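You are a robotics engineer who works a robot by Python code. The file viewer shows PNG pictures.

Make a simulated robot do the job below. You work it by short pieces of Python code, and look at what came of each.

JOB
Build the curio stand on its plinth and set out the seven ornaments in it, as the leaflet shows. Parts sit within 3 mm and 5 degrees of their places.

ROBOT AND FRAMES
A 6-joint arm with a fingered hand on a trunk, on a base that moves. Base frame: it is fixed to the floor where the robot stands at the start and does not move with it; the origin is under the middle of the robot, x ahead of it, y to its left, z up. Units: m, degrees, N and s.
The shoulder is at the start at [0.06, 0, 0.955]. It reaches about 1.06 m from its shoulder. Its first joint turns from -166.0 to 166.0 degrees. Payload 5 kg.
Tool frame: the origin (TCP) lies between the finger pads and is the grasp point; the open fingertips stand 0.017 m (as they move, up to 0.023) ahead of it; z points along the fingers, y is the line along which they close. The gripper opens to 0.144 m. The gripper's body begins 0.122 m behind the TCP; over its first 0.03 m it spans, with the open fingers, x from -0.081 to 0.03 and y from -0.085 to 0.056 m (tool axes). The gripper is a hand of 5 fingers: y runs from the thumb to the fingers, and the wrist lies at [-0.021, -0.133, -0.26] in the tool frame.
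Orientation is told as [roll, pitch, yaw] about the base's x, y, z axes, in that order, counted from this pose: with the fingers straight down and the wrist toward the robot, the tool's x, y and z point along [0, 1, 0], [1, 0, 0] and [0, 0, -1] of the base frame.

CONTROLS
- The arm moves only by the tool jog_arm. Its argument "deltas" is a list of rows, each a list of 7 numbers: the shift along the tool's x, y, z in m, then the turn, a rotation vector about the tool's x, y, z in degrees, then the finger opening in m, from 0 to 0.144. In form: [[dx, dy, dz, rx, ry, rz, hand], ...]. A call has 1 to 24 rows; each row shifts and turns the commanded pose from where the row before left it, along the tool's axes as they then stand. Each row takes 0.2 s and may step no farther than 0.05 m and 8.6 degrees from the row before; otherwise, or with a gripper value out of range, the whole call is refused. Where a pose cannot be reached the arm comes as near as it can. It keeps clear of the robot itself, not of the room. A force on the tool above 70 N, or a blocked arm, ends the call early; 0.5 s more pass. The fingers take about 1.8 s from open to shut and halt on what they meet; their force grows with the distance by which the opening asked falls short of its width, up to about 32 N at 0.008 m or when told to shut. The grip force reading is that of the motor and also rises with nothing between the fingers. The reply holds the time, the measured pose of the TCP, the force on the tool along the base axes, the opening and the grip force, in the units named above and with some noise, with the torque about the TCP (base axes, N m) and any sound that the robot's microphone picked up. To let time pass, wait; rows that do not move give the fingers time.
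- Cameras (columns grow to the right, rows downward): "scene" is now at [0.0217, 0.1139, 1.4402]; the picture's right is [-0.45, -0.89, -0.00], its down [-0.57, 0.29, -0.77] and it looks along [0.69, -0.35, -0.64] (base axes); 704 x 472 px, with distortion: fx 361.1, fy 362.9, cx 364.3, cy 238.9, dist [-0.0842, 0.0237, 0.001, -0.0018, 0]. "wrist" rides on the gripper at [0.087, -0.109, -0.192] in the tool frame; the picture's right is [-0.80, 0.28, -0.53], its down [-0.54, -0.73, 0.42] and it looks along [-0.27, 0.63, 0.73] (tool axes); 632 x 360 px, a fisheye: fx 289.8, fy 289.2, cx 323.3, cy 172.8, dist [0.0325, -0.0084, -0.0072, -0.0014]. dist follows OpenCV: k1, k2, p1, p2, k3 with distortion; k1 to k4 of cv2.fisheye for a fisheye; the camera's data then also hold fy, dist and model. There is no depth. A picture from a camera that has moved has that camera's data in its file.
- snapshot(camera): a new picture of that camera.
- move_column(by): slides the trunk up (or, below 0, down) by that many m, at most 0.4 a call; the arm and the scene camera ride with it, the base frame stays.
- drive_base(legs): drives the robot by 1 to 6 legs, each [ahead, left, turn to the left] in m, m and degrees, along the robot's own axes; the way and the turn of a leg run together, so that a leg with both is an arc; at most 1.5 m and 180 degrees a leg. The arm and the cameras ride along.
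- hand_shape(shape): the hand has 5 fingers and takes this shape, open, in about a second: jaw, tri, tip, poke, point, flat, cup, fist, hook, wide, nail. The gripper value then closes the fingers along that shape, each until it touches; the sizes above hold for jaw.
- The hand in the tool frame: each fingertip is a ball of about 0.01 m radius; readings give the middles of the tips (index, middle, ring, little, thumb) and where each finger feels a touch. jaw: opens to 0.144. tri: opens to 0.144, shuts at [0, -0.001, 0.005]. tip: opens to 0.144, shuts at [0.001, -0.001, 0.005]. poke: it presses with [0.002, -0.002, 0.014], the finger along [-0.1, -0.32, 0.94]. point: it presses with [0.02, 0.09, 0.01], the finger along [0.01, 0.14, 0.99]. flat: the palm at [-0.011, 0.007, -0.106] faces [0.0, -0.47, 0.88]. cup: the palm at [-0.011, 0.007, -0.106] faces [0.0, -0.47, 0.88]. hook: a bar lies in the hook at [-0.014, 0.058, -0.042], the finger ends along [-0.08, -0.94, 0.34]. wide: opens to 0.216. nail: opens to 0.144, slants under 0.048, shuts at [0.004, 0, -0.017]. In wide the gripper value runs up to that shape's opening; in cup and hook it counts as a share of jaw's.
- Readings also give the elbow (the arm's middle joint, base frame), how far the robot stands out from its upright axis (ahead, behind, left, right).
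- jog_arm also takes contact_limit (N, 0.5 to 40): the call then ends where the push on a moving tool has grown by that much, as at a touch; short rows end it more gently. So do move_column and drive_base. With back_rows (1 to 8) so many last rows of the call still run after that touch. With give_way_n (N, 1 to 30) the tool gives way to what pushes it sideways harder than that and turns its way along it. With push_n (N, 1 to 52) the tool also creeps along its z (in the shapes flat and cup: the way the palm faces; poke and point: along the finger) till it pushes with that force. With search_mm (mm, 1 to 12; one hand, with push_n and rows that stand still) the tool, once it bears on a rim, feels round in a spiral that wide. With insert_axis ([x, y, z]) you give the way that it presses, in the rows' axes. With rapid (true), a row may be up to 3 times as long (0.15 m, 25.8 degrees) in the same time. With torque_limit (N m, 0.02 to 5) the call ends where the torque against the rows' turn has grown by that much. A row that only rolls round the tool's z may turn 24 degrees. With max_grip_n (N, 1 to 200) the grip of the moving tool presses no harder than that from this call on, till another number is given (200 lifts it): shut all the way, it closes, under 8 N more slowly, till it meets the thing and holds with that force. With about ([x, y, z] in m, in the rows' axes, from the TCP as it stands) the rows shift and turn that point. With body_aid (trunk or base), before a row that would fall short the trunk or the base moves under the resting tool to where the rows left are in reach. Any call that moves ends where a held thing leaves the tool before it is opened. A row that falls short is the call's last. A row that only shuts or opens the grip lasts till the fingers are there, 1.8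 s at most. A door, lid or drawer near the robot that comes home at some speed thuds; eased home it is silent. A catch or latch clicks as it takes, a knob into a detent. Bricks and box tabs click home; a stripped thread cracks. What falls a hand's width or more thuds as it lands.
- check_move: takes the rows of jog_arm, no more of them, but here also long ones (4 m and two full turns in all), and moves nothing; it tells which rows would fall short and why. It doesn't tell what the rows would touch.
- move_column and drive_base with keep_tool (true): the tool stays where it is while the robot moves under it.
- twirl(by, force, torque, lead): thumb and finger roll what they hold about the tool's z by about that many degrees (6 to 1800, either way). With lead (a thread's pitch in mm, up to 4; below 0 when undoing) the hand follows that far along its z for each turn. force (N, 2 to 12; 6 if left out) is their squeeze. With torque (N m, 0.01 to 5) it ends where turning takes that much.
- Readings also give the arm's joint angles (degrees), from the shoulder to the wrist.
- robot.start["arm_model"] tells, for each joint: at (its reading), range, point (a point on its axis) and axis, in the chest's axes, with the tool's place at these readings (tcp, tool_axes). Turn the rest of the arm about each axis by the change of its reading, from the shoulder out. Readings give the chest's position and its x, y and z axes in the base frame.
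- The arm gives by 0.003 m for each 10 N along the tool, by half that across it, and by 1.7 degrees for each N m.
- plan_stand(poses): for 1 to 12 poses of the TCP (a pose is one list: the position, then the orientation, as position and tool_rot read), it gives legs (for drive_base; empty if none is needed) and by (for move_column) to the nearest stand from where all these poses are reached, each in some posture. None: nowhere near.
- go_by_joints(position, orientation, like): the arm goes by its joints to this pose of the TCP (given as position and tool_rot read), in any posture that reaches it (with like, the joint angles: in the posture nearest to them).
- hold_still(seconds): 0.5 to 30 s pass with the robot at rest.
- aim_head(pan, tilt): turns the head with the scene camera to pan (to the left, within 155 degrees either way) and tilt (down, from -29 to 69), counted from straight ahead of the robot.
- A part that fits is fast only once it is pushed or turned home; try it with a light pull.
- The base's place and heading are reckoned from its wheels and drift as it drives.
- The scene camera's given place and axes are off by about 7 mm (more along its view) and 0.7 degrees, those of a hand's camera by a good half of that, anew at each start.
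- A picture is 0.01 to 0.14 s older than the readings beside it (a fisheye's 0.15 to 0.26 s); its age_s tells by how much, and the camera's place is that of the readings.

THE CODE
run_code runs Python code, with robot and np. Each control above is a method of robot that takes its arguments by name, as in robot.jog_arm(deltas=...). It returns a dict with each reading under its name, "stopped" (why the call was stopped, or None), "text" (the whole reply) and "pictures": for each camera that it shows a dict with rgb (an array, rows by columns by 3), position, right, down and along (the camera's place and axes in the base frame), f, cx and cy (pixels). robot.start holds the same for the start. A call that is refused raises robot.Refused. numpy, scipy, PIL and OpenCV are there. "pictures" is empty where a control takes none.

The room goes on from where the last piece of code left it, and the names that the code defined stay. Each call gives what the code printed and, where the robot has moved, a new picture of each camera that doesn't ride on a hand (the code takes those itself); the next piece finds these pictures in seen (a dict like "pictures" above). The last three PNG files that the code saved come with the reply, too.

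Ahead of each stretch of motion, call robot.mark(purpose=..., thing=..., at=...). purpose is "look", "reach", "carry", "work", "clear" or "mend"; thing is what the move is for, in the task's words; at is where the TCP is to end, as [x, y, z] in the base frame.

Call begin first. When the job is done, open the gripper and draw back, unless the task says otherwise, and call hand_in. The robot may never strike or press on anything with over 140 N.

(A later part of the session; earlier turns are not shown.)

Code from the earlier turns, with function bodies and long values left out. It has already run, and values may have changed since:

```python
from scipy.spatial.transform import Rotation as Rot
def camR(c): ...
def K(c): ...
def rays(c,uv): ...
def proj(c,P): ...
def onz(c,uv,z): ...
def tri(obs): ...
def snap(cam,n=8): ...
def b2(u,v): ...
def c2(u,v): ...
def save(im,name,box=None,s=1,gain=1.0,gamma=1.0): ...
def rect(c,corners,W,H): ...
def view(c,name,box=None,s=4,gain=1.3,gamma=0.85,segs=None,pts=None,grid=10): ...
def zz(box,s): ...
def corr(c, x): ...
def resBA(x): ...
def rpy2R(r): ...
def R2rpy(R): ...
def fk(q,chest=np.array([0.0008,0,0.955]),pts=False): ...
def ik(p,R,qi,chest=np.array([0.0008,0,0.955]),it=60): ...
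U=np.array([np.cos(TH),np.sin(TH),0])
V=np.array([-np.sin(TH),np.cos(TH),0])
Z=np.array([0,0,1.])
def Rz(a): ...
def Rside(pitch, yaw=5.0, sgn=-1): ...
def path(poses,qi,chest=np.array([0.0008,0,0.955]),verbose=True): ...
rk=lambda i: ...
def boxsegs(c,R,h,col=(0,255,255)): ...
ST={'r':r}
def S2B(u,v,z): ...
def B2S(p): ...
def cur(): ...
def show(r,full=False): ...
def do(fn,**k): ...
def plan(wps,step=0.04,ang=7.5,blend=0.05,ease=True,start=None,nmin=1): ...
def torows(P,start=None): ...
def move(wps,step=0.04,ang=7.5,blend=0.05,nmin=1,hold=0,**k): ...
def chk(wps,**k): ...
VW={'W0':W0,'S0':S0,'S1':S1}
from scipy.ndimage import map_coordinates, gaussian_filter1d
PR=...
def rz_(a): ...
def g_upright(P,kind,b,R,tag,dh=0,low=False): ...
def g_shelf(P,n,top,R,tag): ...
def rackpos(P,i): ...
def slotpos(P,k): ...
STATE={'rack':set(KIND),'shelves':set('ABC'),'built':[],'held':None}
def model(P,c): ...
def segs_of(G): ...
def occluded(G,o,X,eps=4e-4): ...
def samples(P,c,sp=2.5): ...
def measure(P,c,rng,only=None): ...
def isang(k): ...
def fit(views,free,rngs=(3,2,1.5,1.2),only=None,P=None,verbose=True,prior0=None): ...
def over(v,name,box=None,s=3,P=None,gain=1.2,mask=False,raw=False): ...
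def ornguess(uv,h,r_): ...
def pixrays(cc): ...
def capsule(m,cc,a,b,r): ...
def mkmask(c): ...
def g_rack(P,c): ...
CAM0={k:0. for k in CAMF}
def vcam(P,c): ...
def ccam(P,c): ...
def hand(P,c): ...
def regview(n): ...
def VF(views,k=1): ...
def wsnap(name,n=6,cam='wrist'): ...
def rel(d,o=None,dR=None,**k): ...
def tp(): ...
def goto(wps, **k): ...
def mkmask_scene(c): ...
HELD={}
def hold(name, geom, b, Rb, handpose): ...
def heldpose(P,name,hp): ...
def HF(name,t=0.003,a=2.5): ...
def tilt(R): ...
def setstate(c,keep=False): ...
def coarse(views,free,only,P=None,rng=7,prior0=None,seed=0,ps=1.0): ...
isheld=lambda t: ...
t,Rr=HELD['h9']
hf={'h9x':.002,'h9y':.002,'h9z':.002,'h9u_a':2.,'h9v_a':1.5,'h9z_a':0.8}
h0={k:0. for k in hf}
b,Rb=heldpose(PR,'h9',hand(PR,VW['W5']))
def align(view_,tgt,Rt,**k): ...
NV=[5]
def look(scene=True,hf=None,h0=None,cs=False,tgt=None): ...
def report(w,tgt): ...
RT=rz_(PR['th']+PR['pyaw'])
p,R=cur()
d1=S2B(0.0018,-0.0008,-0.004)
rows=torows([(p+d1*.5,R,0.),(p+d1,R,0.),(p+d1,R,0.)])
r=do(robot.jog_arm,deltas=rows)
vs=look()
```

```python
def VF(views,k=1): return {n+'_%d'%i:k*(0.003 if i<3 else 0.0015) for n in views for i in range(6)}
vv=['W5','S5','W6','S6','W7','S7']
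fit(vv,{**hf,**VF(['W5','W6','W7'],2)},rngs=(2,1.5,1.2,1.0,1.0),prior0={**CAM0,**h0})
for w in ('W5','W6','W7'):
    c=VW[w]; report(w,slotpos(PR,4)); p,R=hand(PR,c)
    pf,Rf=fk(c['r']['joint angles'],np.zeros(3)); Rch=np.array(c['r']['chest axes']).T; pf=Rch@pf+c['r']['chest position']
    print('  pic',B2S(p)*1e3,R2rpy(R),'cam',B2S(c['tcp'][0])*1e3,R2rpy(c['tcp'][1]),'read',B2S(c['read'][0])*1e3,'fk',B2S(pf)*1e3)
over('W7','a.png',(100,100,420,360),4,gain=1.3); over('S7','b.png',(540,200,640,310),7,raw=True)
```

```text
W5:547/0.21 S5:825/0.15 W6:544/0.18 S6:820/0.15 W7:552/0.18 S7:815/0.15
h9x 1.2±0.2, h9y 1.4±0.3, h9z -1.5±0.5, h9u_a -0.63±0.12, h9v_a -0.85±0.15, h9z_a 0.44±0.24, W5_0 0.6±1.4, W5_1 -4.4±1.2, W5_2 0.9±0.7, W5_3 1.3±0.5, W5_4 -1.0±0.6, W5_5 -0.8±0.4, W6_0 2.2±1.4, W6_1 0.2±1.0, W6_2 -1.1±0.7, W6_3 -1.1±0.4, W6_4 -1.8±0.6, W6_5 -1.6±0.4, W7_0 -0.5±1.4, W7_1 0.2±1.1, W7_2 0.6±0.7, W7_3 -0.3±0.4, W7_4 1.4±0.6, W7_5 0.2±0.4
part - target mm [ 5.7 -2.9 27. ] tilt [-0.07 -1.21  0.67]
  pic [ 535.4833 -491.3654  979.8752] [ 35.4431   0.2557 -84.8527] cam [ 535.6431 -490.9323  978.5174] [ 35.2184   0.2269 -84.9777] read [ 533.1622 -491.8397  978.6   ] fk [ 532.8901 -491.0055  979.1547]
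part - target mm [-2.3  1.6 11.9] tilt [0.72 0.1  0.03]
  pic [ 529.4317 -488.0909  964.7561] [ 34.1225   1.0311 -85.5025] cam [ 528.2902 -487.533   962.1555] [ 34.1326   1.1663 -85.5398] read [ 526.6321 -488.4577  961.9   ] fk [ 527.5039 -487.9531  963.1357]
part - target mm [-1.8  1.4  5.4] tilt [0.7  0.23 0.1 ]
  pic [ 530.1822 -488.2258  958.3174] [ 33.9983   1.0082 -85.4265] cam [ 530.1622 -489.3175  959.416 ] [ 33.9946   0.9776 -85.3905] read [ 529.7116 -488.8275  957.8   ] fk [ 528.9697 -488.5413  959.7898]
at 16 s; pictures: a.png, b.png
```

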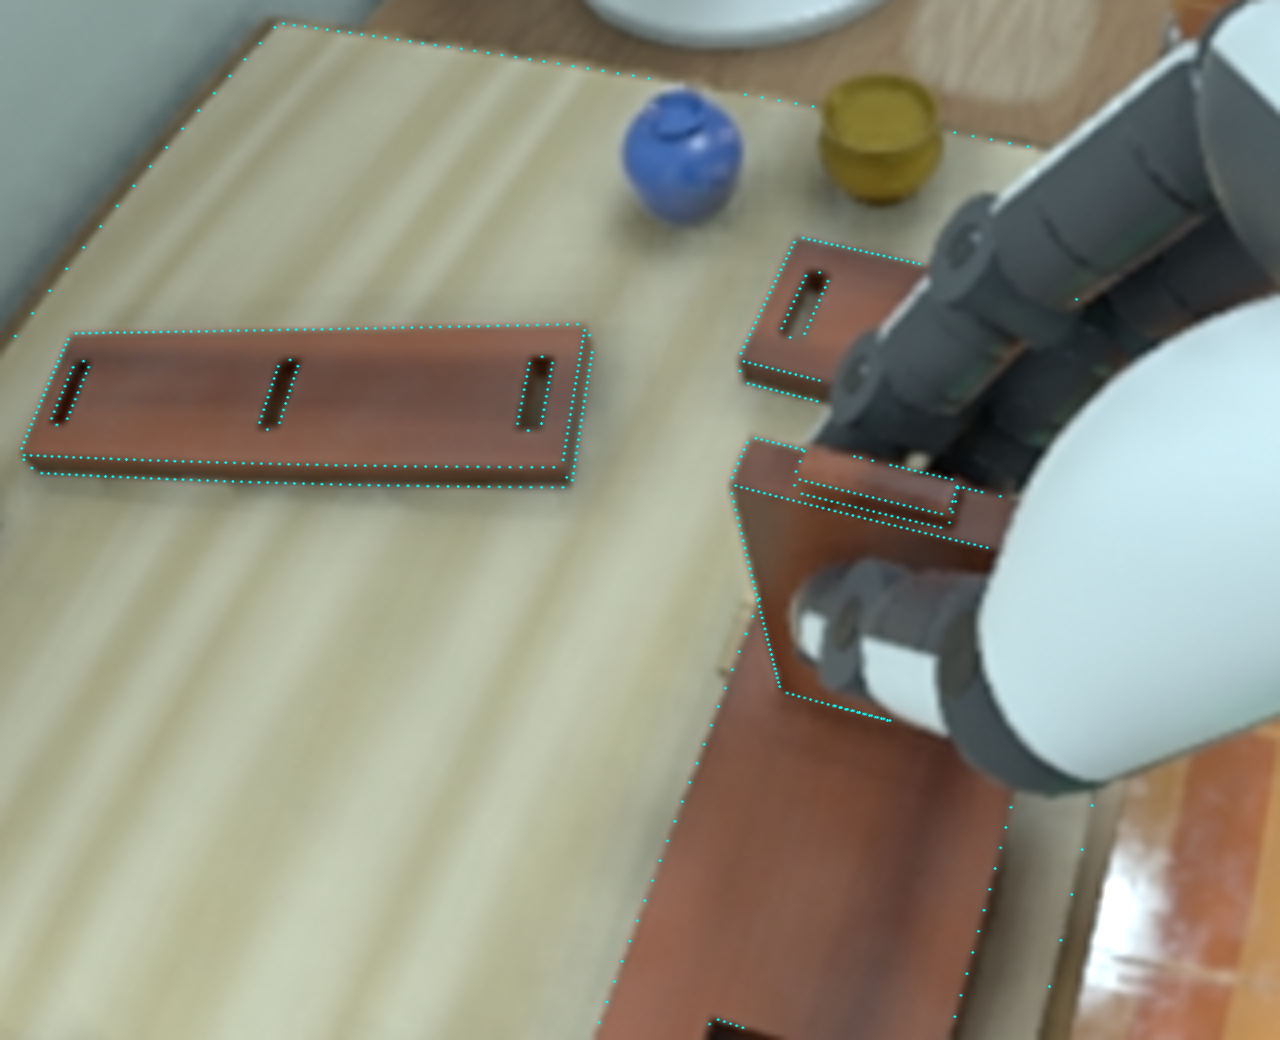

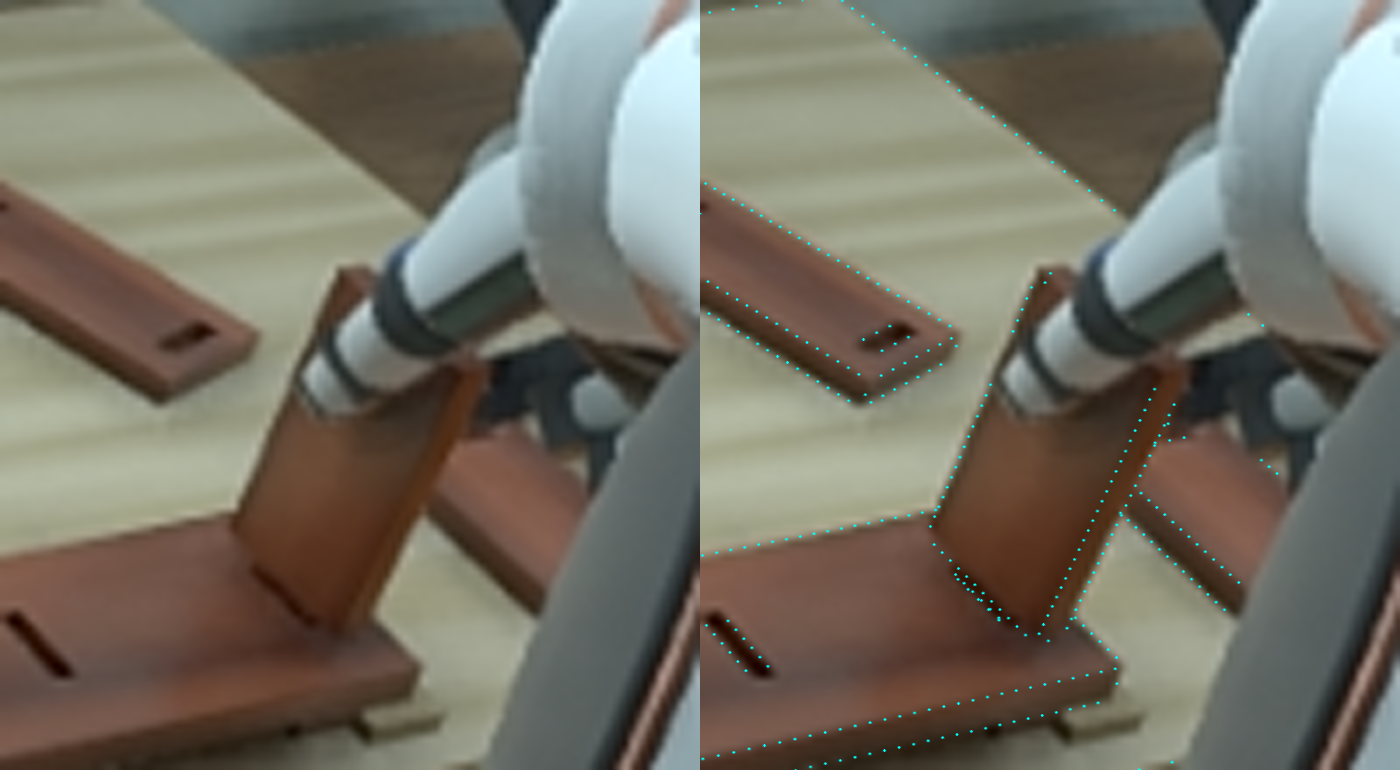

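```python
p,R=cur(); d1=S2B(0.0016,-0.0011,0)
P_=[(p+d1,R,0.)]+[(p+d1-Z*0.0015*i,R,0.) for i in range(1,7)]
r=do(robot.jog_arm,deltas=torows(P_),contact_limit=4); print(B2S(cur()[0]-p)*1e3); print(r['text'])
vs=look(); report(vs[0],slotpos(PR,4))
over(vs[0],'a.png',(250,190,400,330),5,raw=True,gain=1.3); over(vs[1],'b.png',(540,200,640,310),7,raw=True)
```

```text
t 18.2 stop None S [ 0.531  -0.4905  0.9489] rot [34.1, 1.0, -85.5] F [-0.5, -0.5, -0.8] T [-0.02, -0.01, 0.0] open 0.0051 grip 18.2 q [43.9, 7.2, 0.0, 108.7, -16.3, 19.2, 58.2]
    {'touch': [[0.0124, 0.0033, 0.0059], [-0.012, 0.0034, 0.0049], None, None, [0.0, -0.0079, 0.0035]], "joints allow a turn about the tool's z of": [200.0, 0.0]}
[ 1.2552 -1.7159 -8.9   ]
clock: 18.2
position: [0.5717, -0.4424, 0.9489]
tool_rot: [34.1, 1.0, -85.5]
contact_force: [-0.5, -0.5, -0.8]
torque: [-0.02, -0.01, 0.0]
opening: 0.0051
gripper_force: 18.2
shape: tri
fingertips: [[0.0121, 0.0109, 0.0063], [-0.0123, 0.0107, 0.0048], [-0.0362, -0.0058, -0.0929], [-0.0521, -0.0074, -0.0999], [0.0, -0.0176, 0.004]]
touch: [[0.0124, 0.0033, 0.0059], [-0.012, 0.0034, 0.0049], -, -, [0.0, -0.0079, 0.0035]]
joint angles: [43.9, 7.2, 0.0, 108.7, -16.3, 19.2, 58.2]
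elbow: [0.1228, -0.059, 1.3019]
joints allow a turn about the tool's z of: [200.0, 0.0]
trunk travel left (down, up): [-0.364, 0.226]
robot x, y, heading: [0.0013, -0.0006, 0.0]
stands out: [0.603, 0.319, 0.319, 0.516]
chest position: [0.0006, -0.0004, 0.9547]
chest axes: [[1.0, 0.0, -0.0006], [0.0, 1.0, 0.0006], [0.0006, -0.0006, 1.0]]
head pan, tilt: [-7.9, 36.0]
W8:454/0.16
W8_0 0.4±1.3, W8_1 1.2±1.2, W8_2 0.6±0.6, W8_3 -0.7±0.4, W8_4 0.6±0.5, W8_5 -0.2±0.4
part - target mm [ 1.   0.  -2.6] tilt [0.71 0.2  0.08]
at 18 s; pictures: scene, a.png, b.png
```

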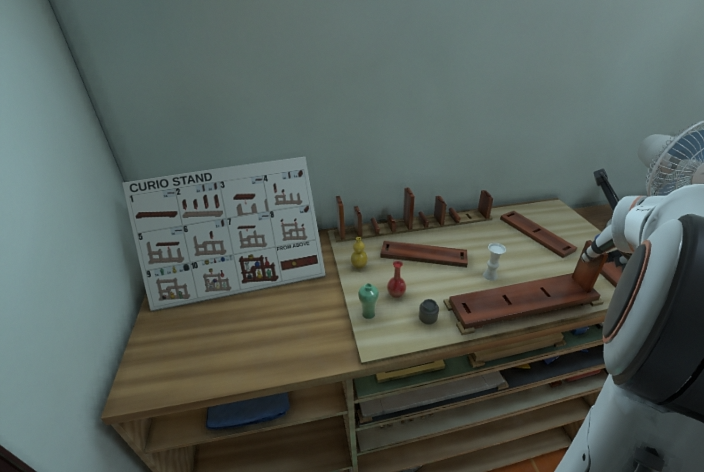

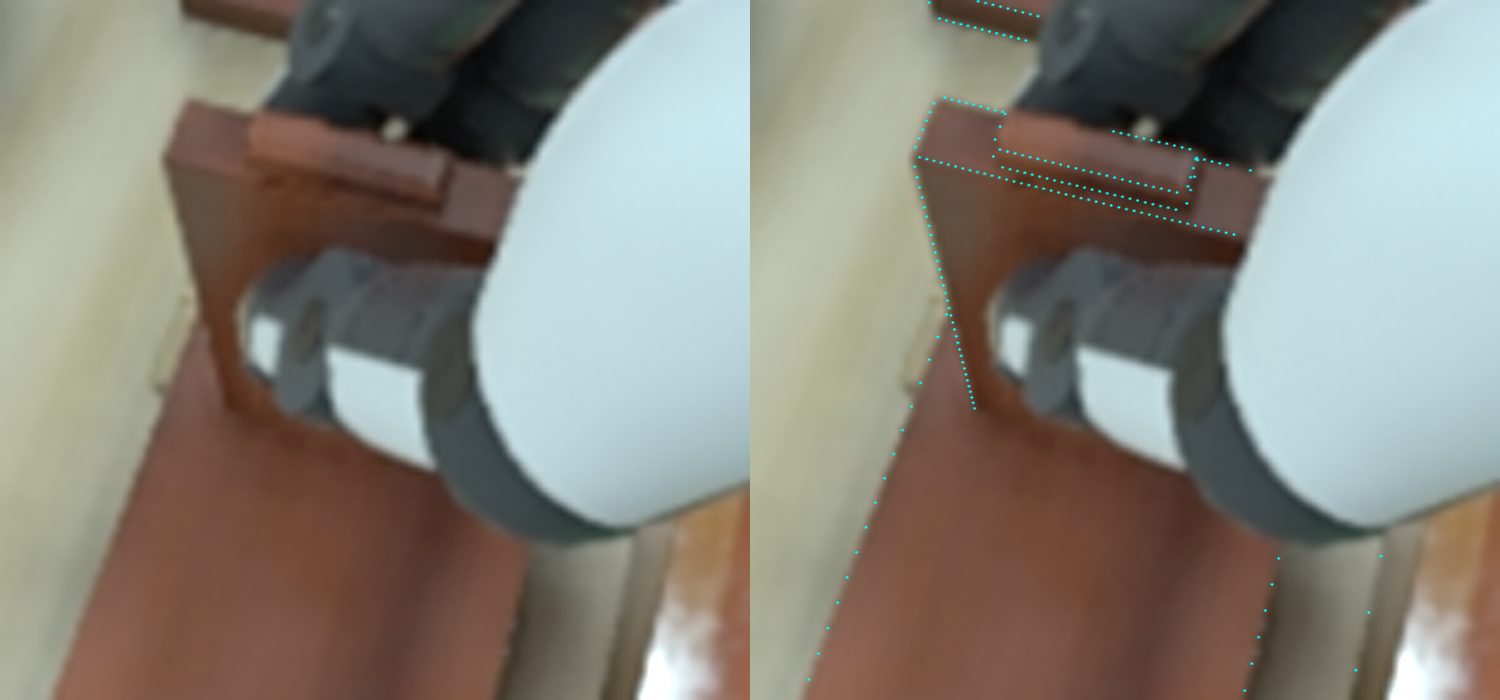

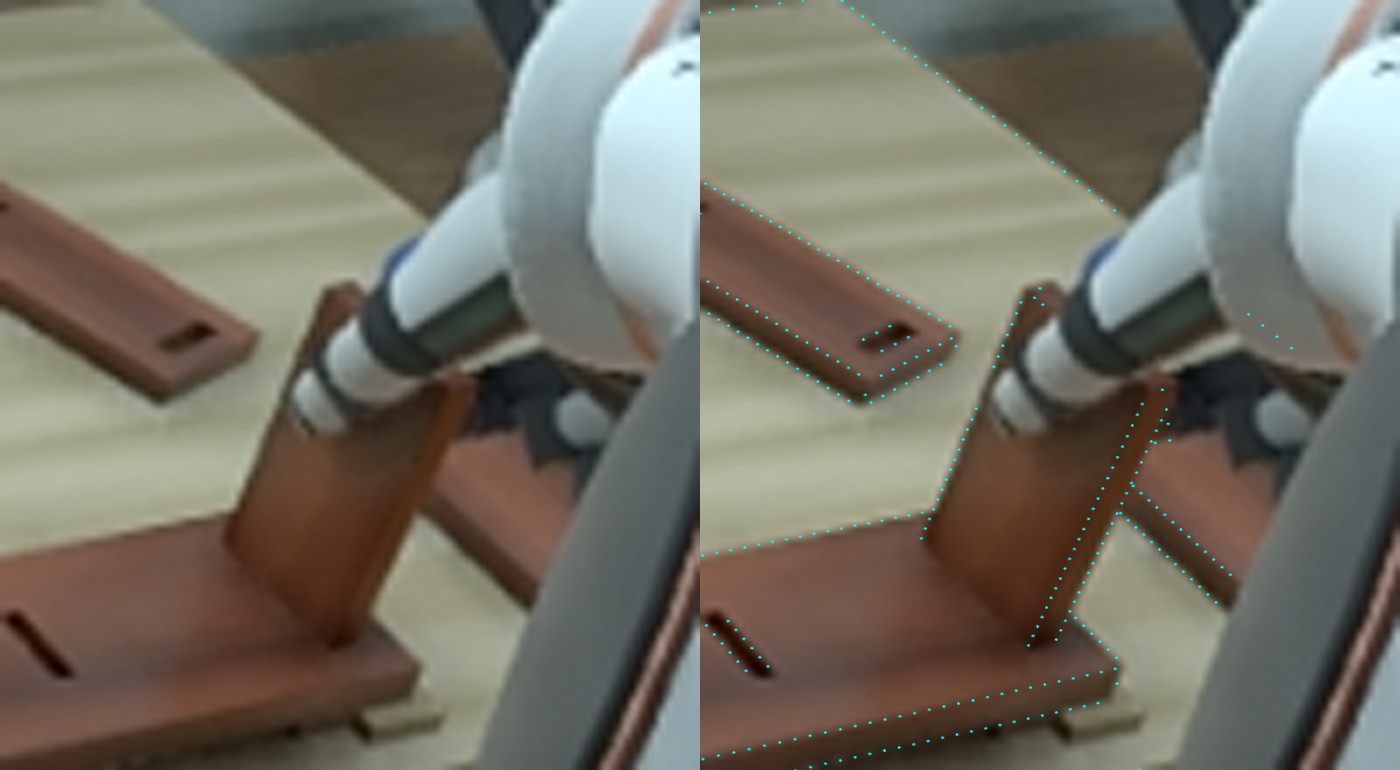

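```python
def down(dist,lim=5,stp=0.0015,d1=None,**k):
    p,R=cur(); q=p+(S2B(*d1) if d1 is not None else 0); n=int(np.ceil(dist/stp))
    P_=([(q,R,ST['o'])] if d1 is not None else [])+[(q-Z*dist*i/n,R,ST['o']) for i in range(1,n+1)]
    r=do(robot.jog_arm,deltas=torows(P_),contact_limit=lim,**k); print('    moved',np.round(B2S(cur()[0]-p)*1e3,1)); return r
r=down(0.008,6); print(r['text'])
vs=look(); report(vs[0],slotpos(PR,4))
over(vs[0],'a.png',(250,190,400,330),5,raw=True,gain=1.3); over(vs[1],'b.png',(540,200,640,310),7,raw=True)
```

```text
t 19.7 stop stopped in row 5: the force on the tool changed by as much as was asked; the commanded pose now lies on the row's line, as far along as the tool got S [ 0.5312 -0.4917  0.9495] rot [34.1, 1.0, -85.5] F [-0.6, 0.2, 0.3] T [0.01, -0.03, 0.0] open 0.0051 grip 17.7 q [43.9, 7.3, 0.0, 108.6, -16.1, 19.2, 58.1]
    {'touch': [[0.0126, 0.0036, 0.0055], [-0.0116, 0.0037, 0.0054], None, None, [0.0004, -0.0081, 0.0038]], "joints allow a turn about the tool's z of": [200.0, 0.0], 'stopped in row 5': "the force on the tool changed by as much as was asked; the commanded pose now lies on the row's line, as far along as the tool got"}
    moved [ 0.2 -1.1  0.6]
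clock: 19.7
position: [0.572, -0.4435, 0.9495]
tool_rot: [34.1, 1.0, -85.5]
contact_force: [-0.6, 0.2, 0.3]
torque: [0.01, -0.03, 0.0]
opening: 0.0051
gripper_force: 17.7
shape: tri
fingertips: [[0.0121, 0.0109, 0.0063], [-0.0123, 0.0107, 0.0048], [-0.0362, -0.0058, -0.0929], [-0.0521, -0.0074, -0.0999], [0.0, -0.0176, 0.004]]
touch: [[0.0126, 0.0036, 0.0055], [-0.0116, 0.0037, 0.0054], -, -, [0.0004, -0.0081, 0.0038]]
joint angles: [43.9, 7.3, 0.0, 108.6, -16.1, 19.2, 58.1]
elbow: [0.1192, -0.0579, 1.2977]
joints allow a turn about the tool's z of: [200.0, 0.0]
trunk travel left (down, up): [-0.364, 0.226]
robot x, y, heading: [0.0013, -0.0006, 0.0]
stands out: [0.603, 0.319, 0.319, 0.517]
chest position: [0.0005, -0.0003, 0.9547]
chest axes: [[1.0, 0.0, -0.0005], [0.0, 1.0, 0.0006], [0.0005, -0.0006, 1.0]]
head pan, tilt: [-7.9, 36.0]
stopped in row 5: the force on the tool changed by as much as was asked; the commanded pose now lies on the row's line, as far along as the tool got
W9:457/0.18
W9_0 -0.6±1.3, W9_1 -0.3±1.3, W9_2 1.1±0.6, W9_3 -1.1±0.5, W9_4 0.5±0.5, W9_5 0.5±0.5
part - target mm [ 1.  -1.1 -3.3] tilt [0.68 0.17 0.07]
at 20 s; pictures: scene, a.png, b.png
```

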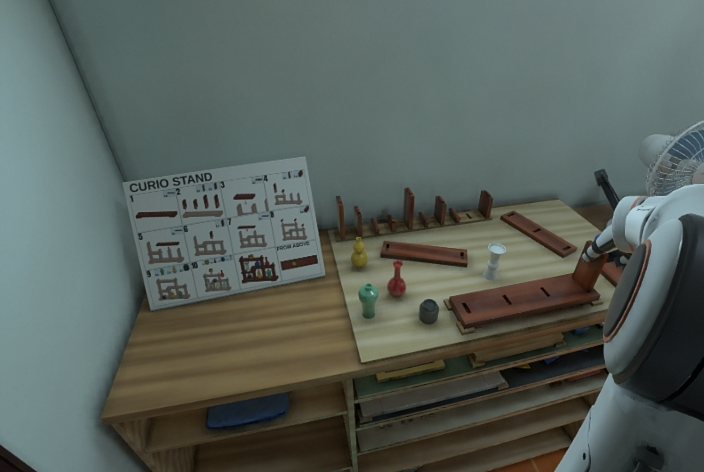

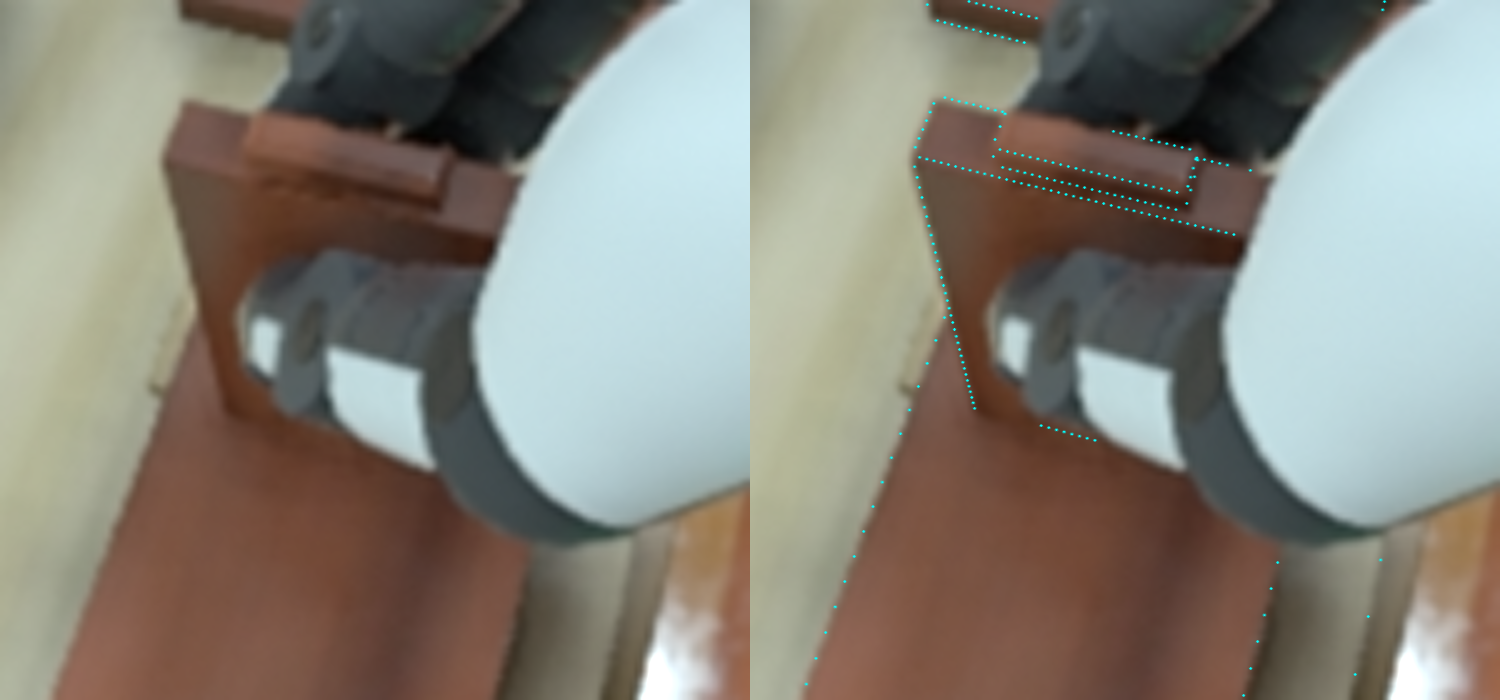

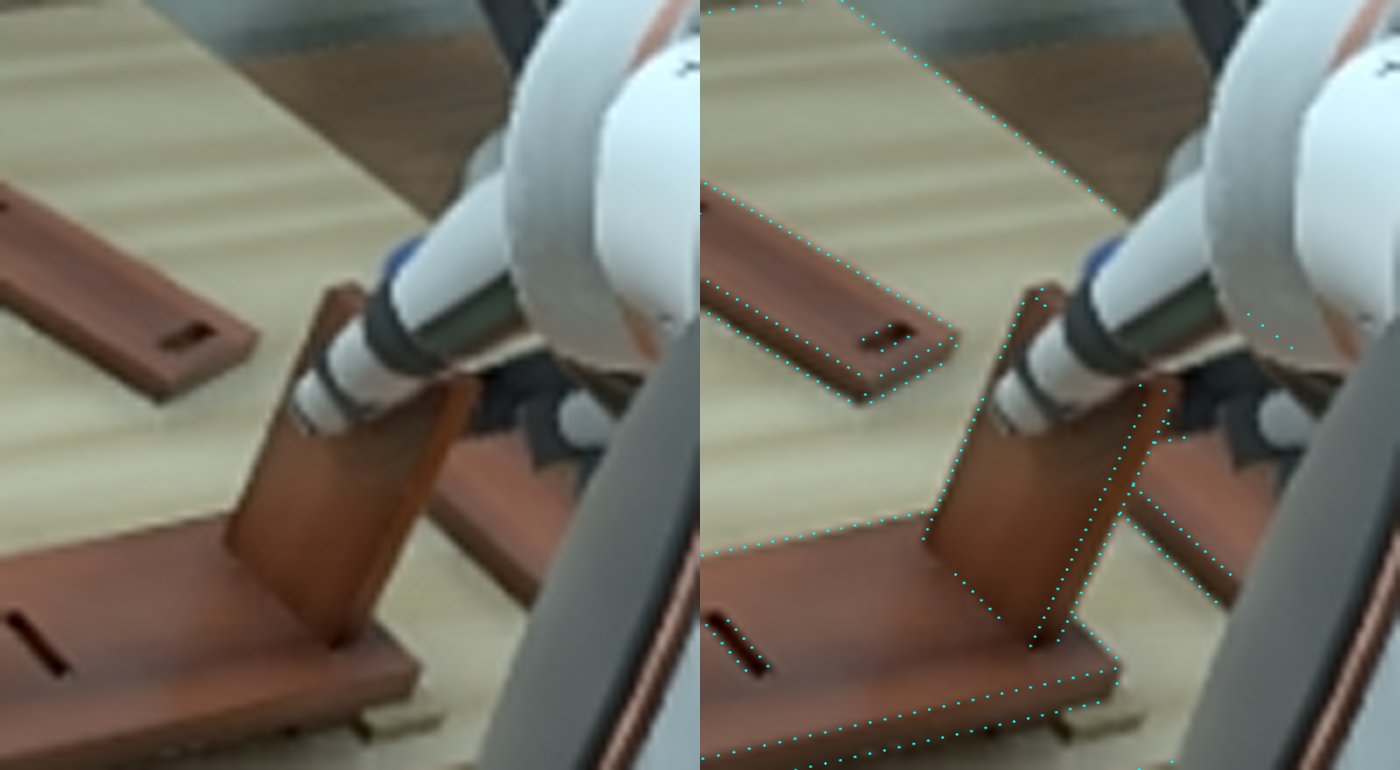

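```python
def press(n=12,rows=4,**k):
    p,R=cur(); r=do(robot.jog_arm,deltas=[[0]*6+[ST['o']]]*rows,push_n=n,insert_axis=[float(x) for x in R.T@-Z],**k); print('    moved',np.round(B2S(cur()[0]-p)*1e3,1)); return r
robot.mark(purpose='work',thing='tall upright',at=list(cur()[0]))
r=press(12); print(r['text'])
vs=look(); report(vs[0],slotpos(PR,4))
over(vs[0],'a.png',(250,190,400,330),5,raw=True,gain=1.3); over(vs[1],'b.png',(540,200,640,310),7,raw=True)
```

```text
t 20.6 stop None S [ 0.5323 -0.492   0.9495] rot [34.4, 0.9, -85.4] F [-0.8, 0.2, 10.0] T [0.04, -0.05, 0.01] open 0.0051 grip 17.3 q [43.9, 7.3, 0.0, 109.0, -16.3, 18.4, 58.7]
    {'mean force': [0.04, 0.16, 7.67], 'touch': [[0.0111, 0.0031, 0.0059], [-0.0119, 0.0036, 0.0041], None, None, [0.0012, -0.0079, 0.0029]], "joints allow a turn about the tool's z of": [200.0, 0.0]}
    moved [ 1.2 -0.3  0. ]
clock: 20.6
position: [0.5732, -0.4437, 0.9495]
tool_rot: [34.4, 0.9, -85.4]
contact_force: [-0.8, 0.2, 10.0]
mean force: [0.04, 0.16, 7.67]
torque: [0.04, -0.05, 0.01]
opening: 0.0051
gripper_force: 17.3
shape: tri
fingertips: [[0.0121, 0.0109, 0.0063], [-0.0123, 0.0107, 0.0048], [-0.0362, -0.0058, -0.0929], [-0.0521, -0.0074, -0.0999], [0.0, -0.0176, 0.004]]
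touch: [[0.0111, 0.0031, 0.0059], [-0.0119, 0.0036, 0.0041], -, -, [0.0012, -0.0079, 0.0029]]
joint angles: [43.9, 7.3, 0.0, 109.0, -16.3, 18.4, 58.7]
elbow: [0.1183, -0.0616, 1.2999]
joints allow a turn about the tool's z of: [200.0, 0.0]
trunk travel left (down, up): [-0.364, 0.226]
robot x, y, heading: [0.0013, -0.0006, 0.0]
stands out: [0.603, 0.319, 0.319, 0.516]
chest position: [0.0001, 0.0, 0.9548]
chest axes: [[1.0, 0.0, -0.0001], [0.0, 1.0, 0.0002], [0.0001, -0.0002, 1.0]]
head pan, tilt: [-7.9, 36.0]
W10:453/0.17
W10_0 -0.7±1.3, W10_1 -0.6±1.4, W10_2 0.9±0.6, W10_3 -0.8±0.5, W10_4 0.8±0.6, W10_5 0.1±0.5
part - target mm [ 1.1 -1.1 -3.9] tilt [ 0.47 -0.07  0.1 ]
at 21 s; pictures: scene, a.png, b.png
```

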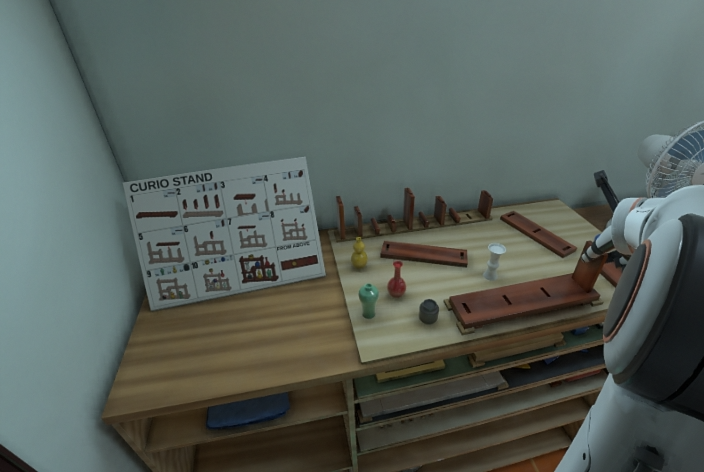

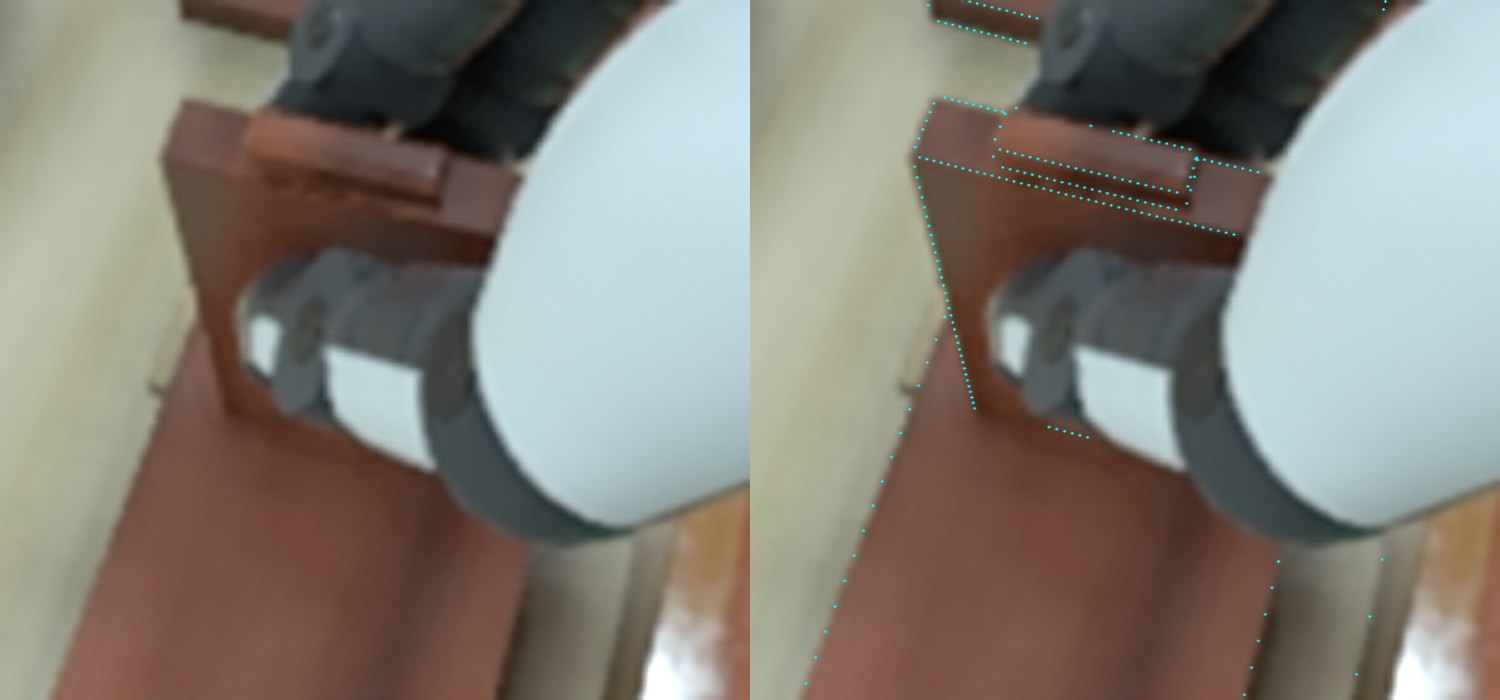

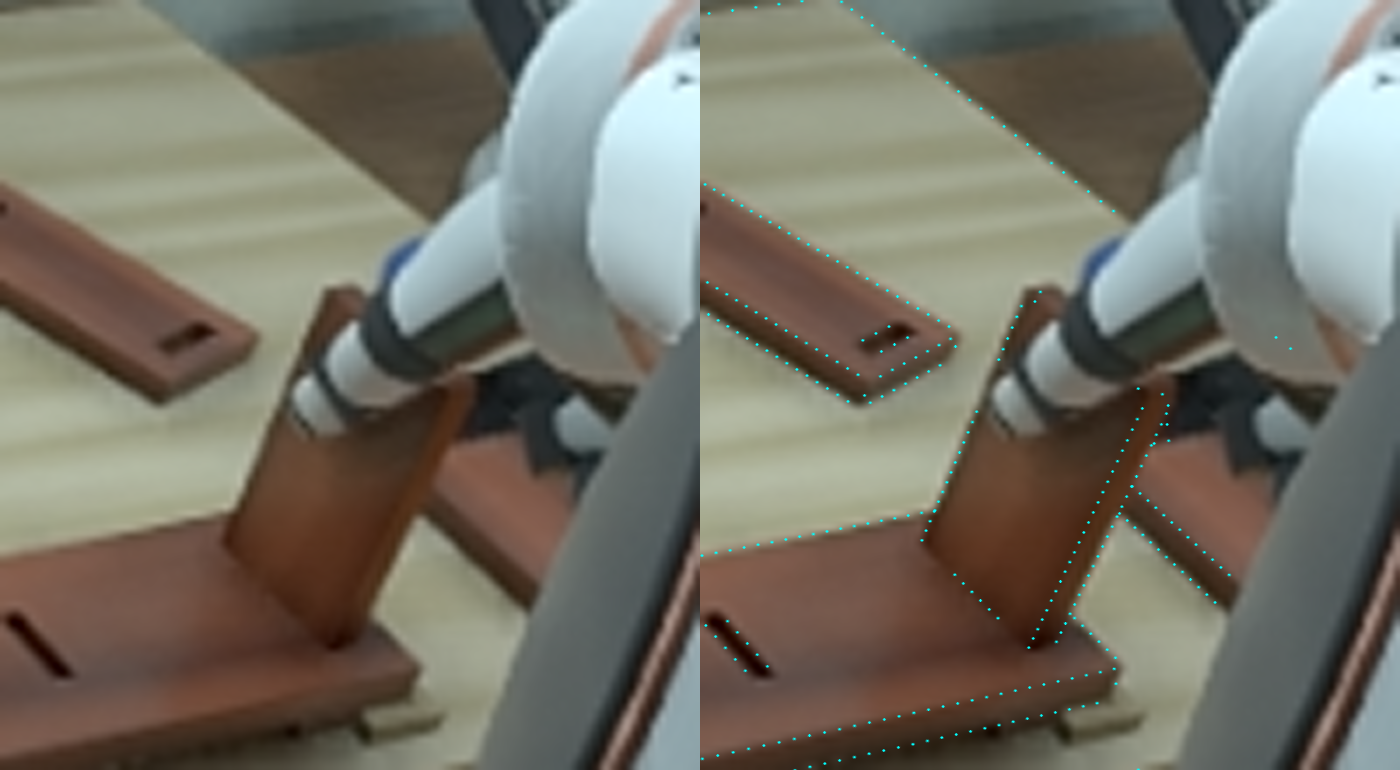

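```python
def release(o=0.03,unload=0.002,n=1):
    p,R=cur(); ST['o']=o
    rows=torows([(p+Z*unload,R,0.0)]*(1 if unload else 0)+[(p+Z*unload,R,o)]*n)
    return do(robot.jog_arm,deltas=rows)
def stand_up(name,kind,k,zoff):
    # an upright standing over slot k; zoff(P): height of its shoulder over the plinth
    for s in ('x','y','u_a','v_a','z_a','dz'): PR[name+s]=0.
    def f(P,c):
        R=rz_(P['th']+P['pyaw']); b=slotpos(P,k)+R@np.array([P[name+'x'],P[name+'y'],zoff(P)+P[name+'dz']])
        return g_upright(P,kind,b,R@Rot.from_rotvec(np.radians([P[name+'u_a'],P[name+'v_a'],P[name+'z_a']])).as_matrix(),name)
    STATE['built'].append(f); STATE['held']=None
pt,Rt=tp()
robot.mark(purpose='clear',thing='tall upright',at=list(pt+Z*0.07-U*0.01))
r=release(0.03)
stand_up('U4','T',4,lambda P:0.)
g=rackpos(PR,5)-U*0.002-V*0.0035+Z*0.085
r=goto([(pt+Z*0.075,None,None)],step=0.03)
vs=look(); 
robot.mark(purpose='reach',thing='tall upright',at=list(g))
over(vs[0],'a.png',(220,200,400,360),4,raw=True,gain=1.3); over(vs[1],'b.png',(540,200,640,310),7,raw=True)
```

```text
t 22.2 stop None S [ 0.5314 -0.4903  0.9446] rot [34.2, 1.1, -85.5] F [-0.3, -0.4, -0.1] T [0.03, 0.01, 0.0] open 0.0286 grip 0.0 q [43.9, 7.6, 0.0, 109.1, -16.5, 18.4, 58.9]
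    {"joints allow a turn about the tool's z of": [200.0, 0.0]}
t 23.5 stop None S [ 0.5295 -0.4904  1.0257] rot [34.0, 1.1, -85.4] F [-0.1, 0.0, -0.2] T [0.02, 0.0, 0.0] open 0.0286 grip 0.1 q [44.2, 4.0, 0.0, 101.6, -14.7, 31.1, 50.0]
    {"joints allow a turn about the tool's z of": [110.0, -10.0]}
    err mm [-1.1  1.   1.5] deg [0.  0.2 0.1]
W11:476/0.17
W11_0 -0.5±1.1, W11_1 1.4±1.1, W11_2 2.5±0.7, W11_3 0.2±0.4, W11_4 0.7±0.5, W11_5 1.1±0.5
at 23 s; pictures: scene, a.png, b.png
```

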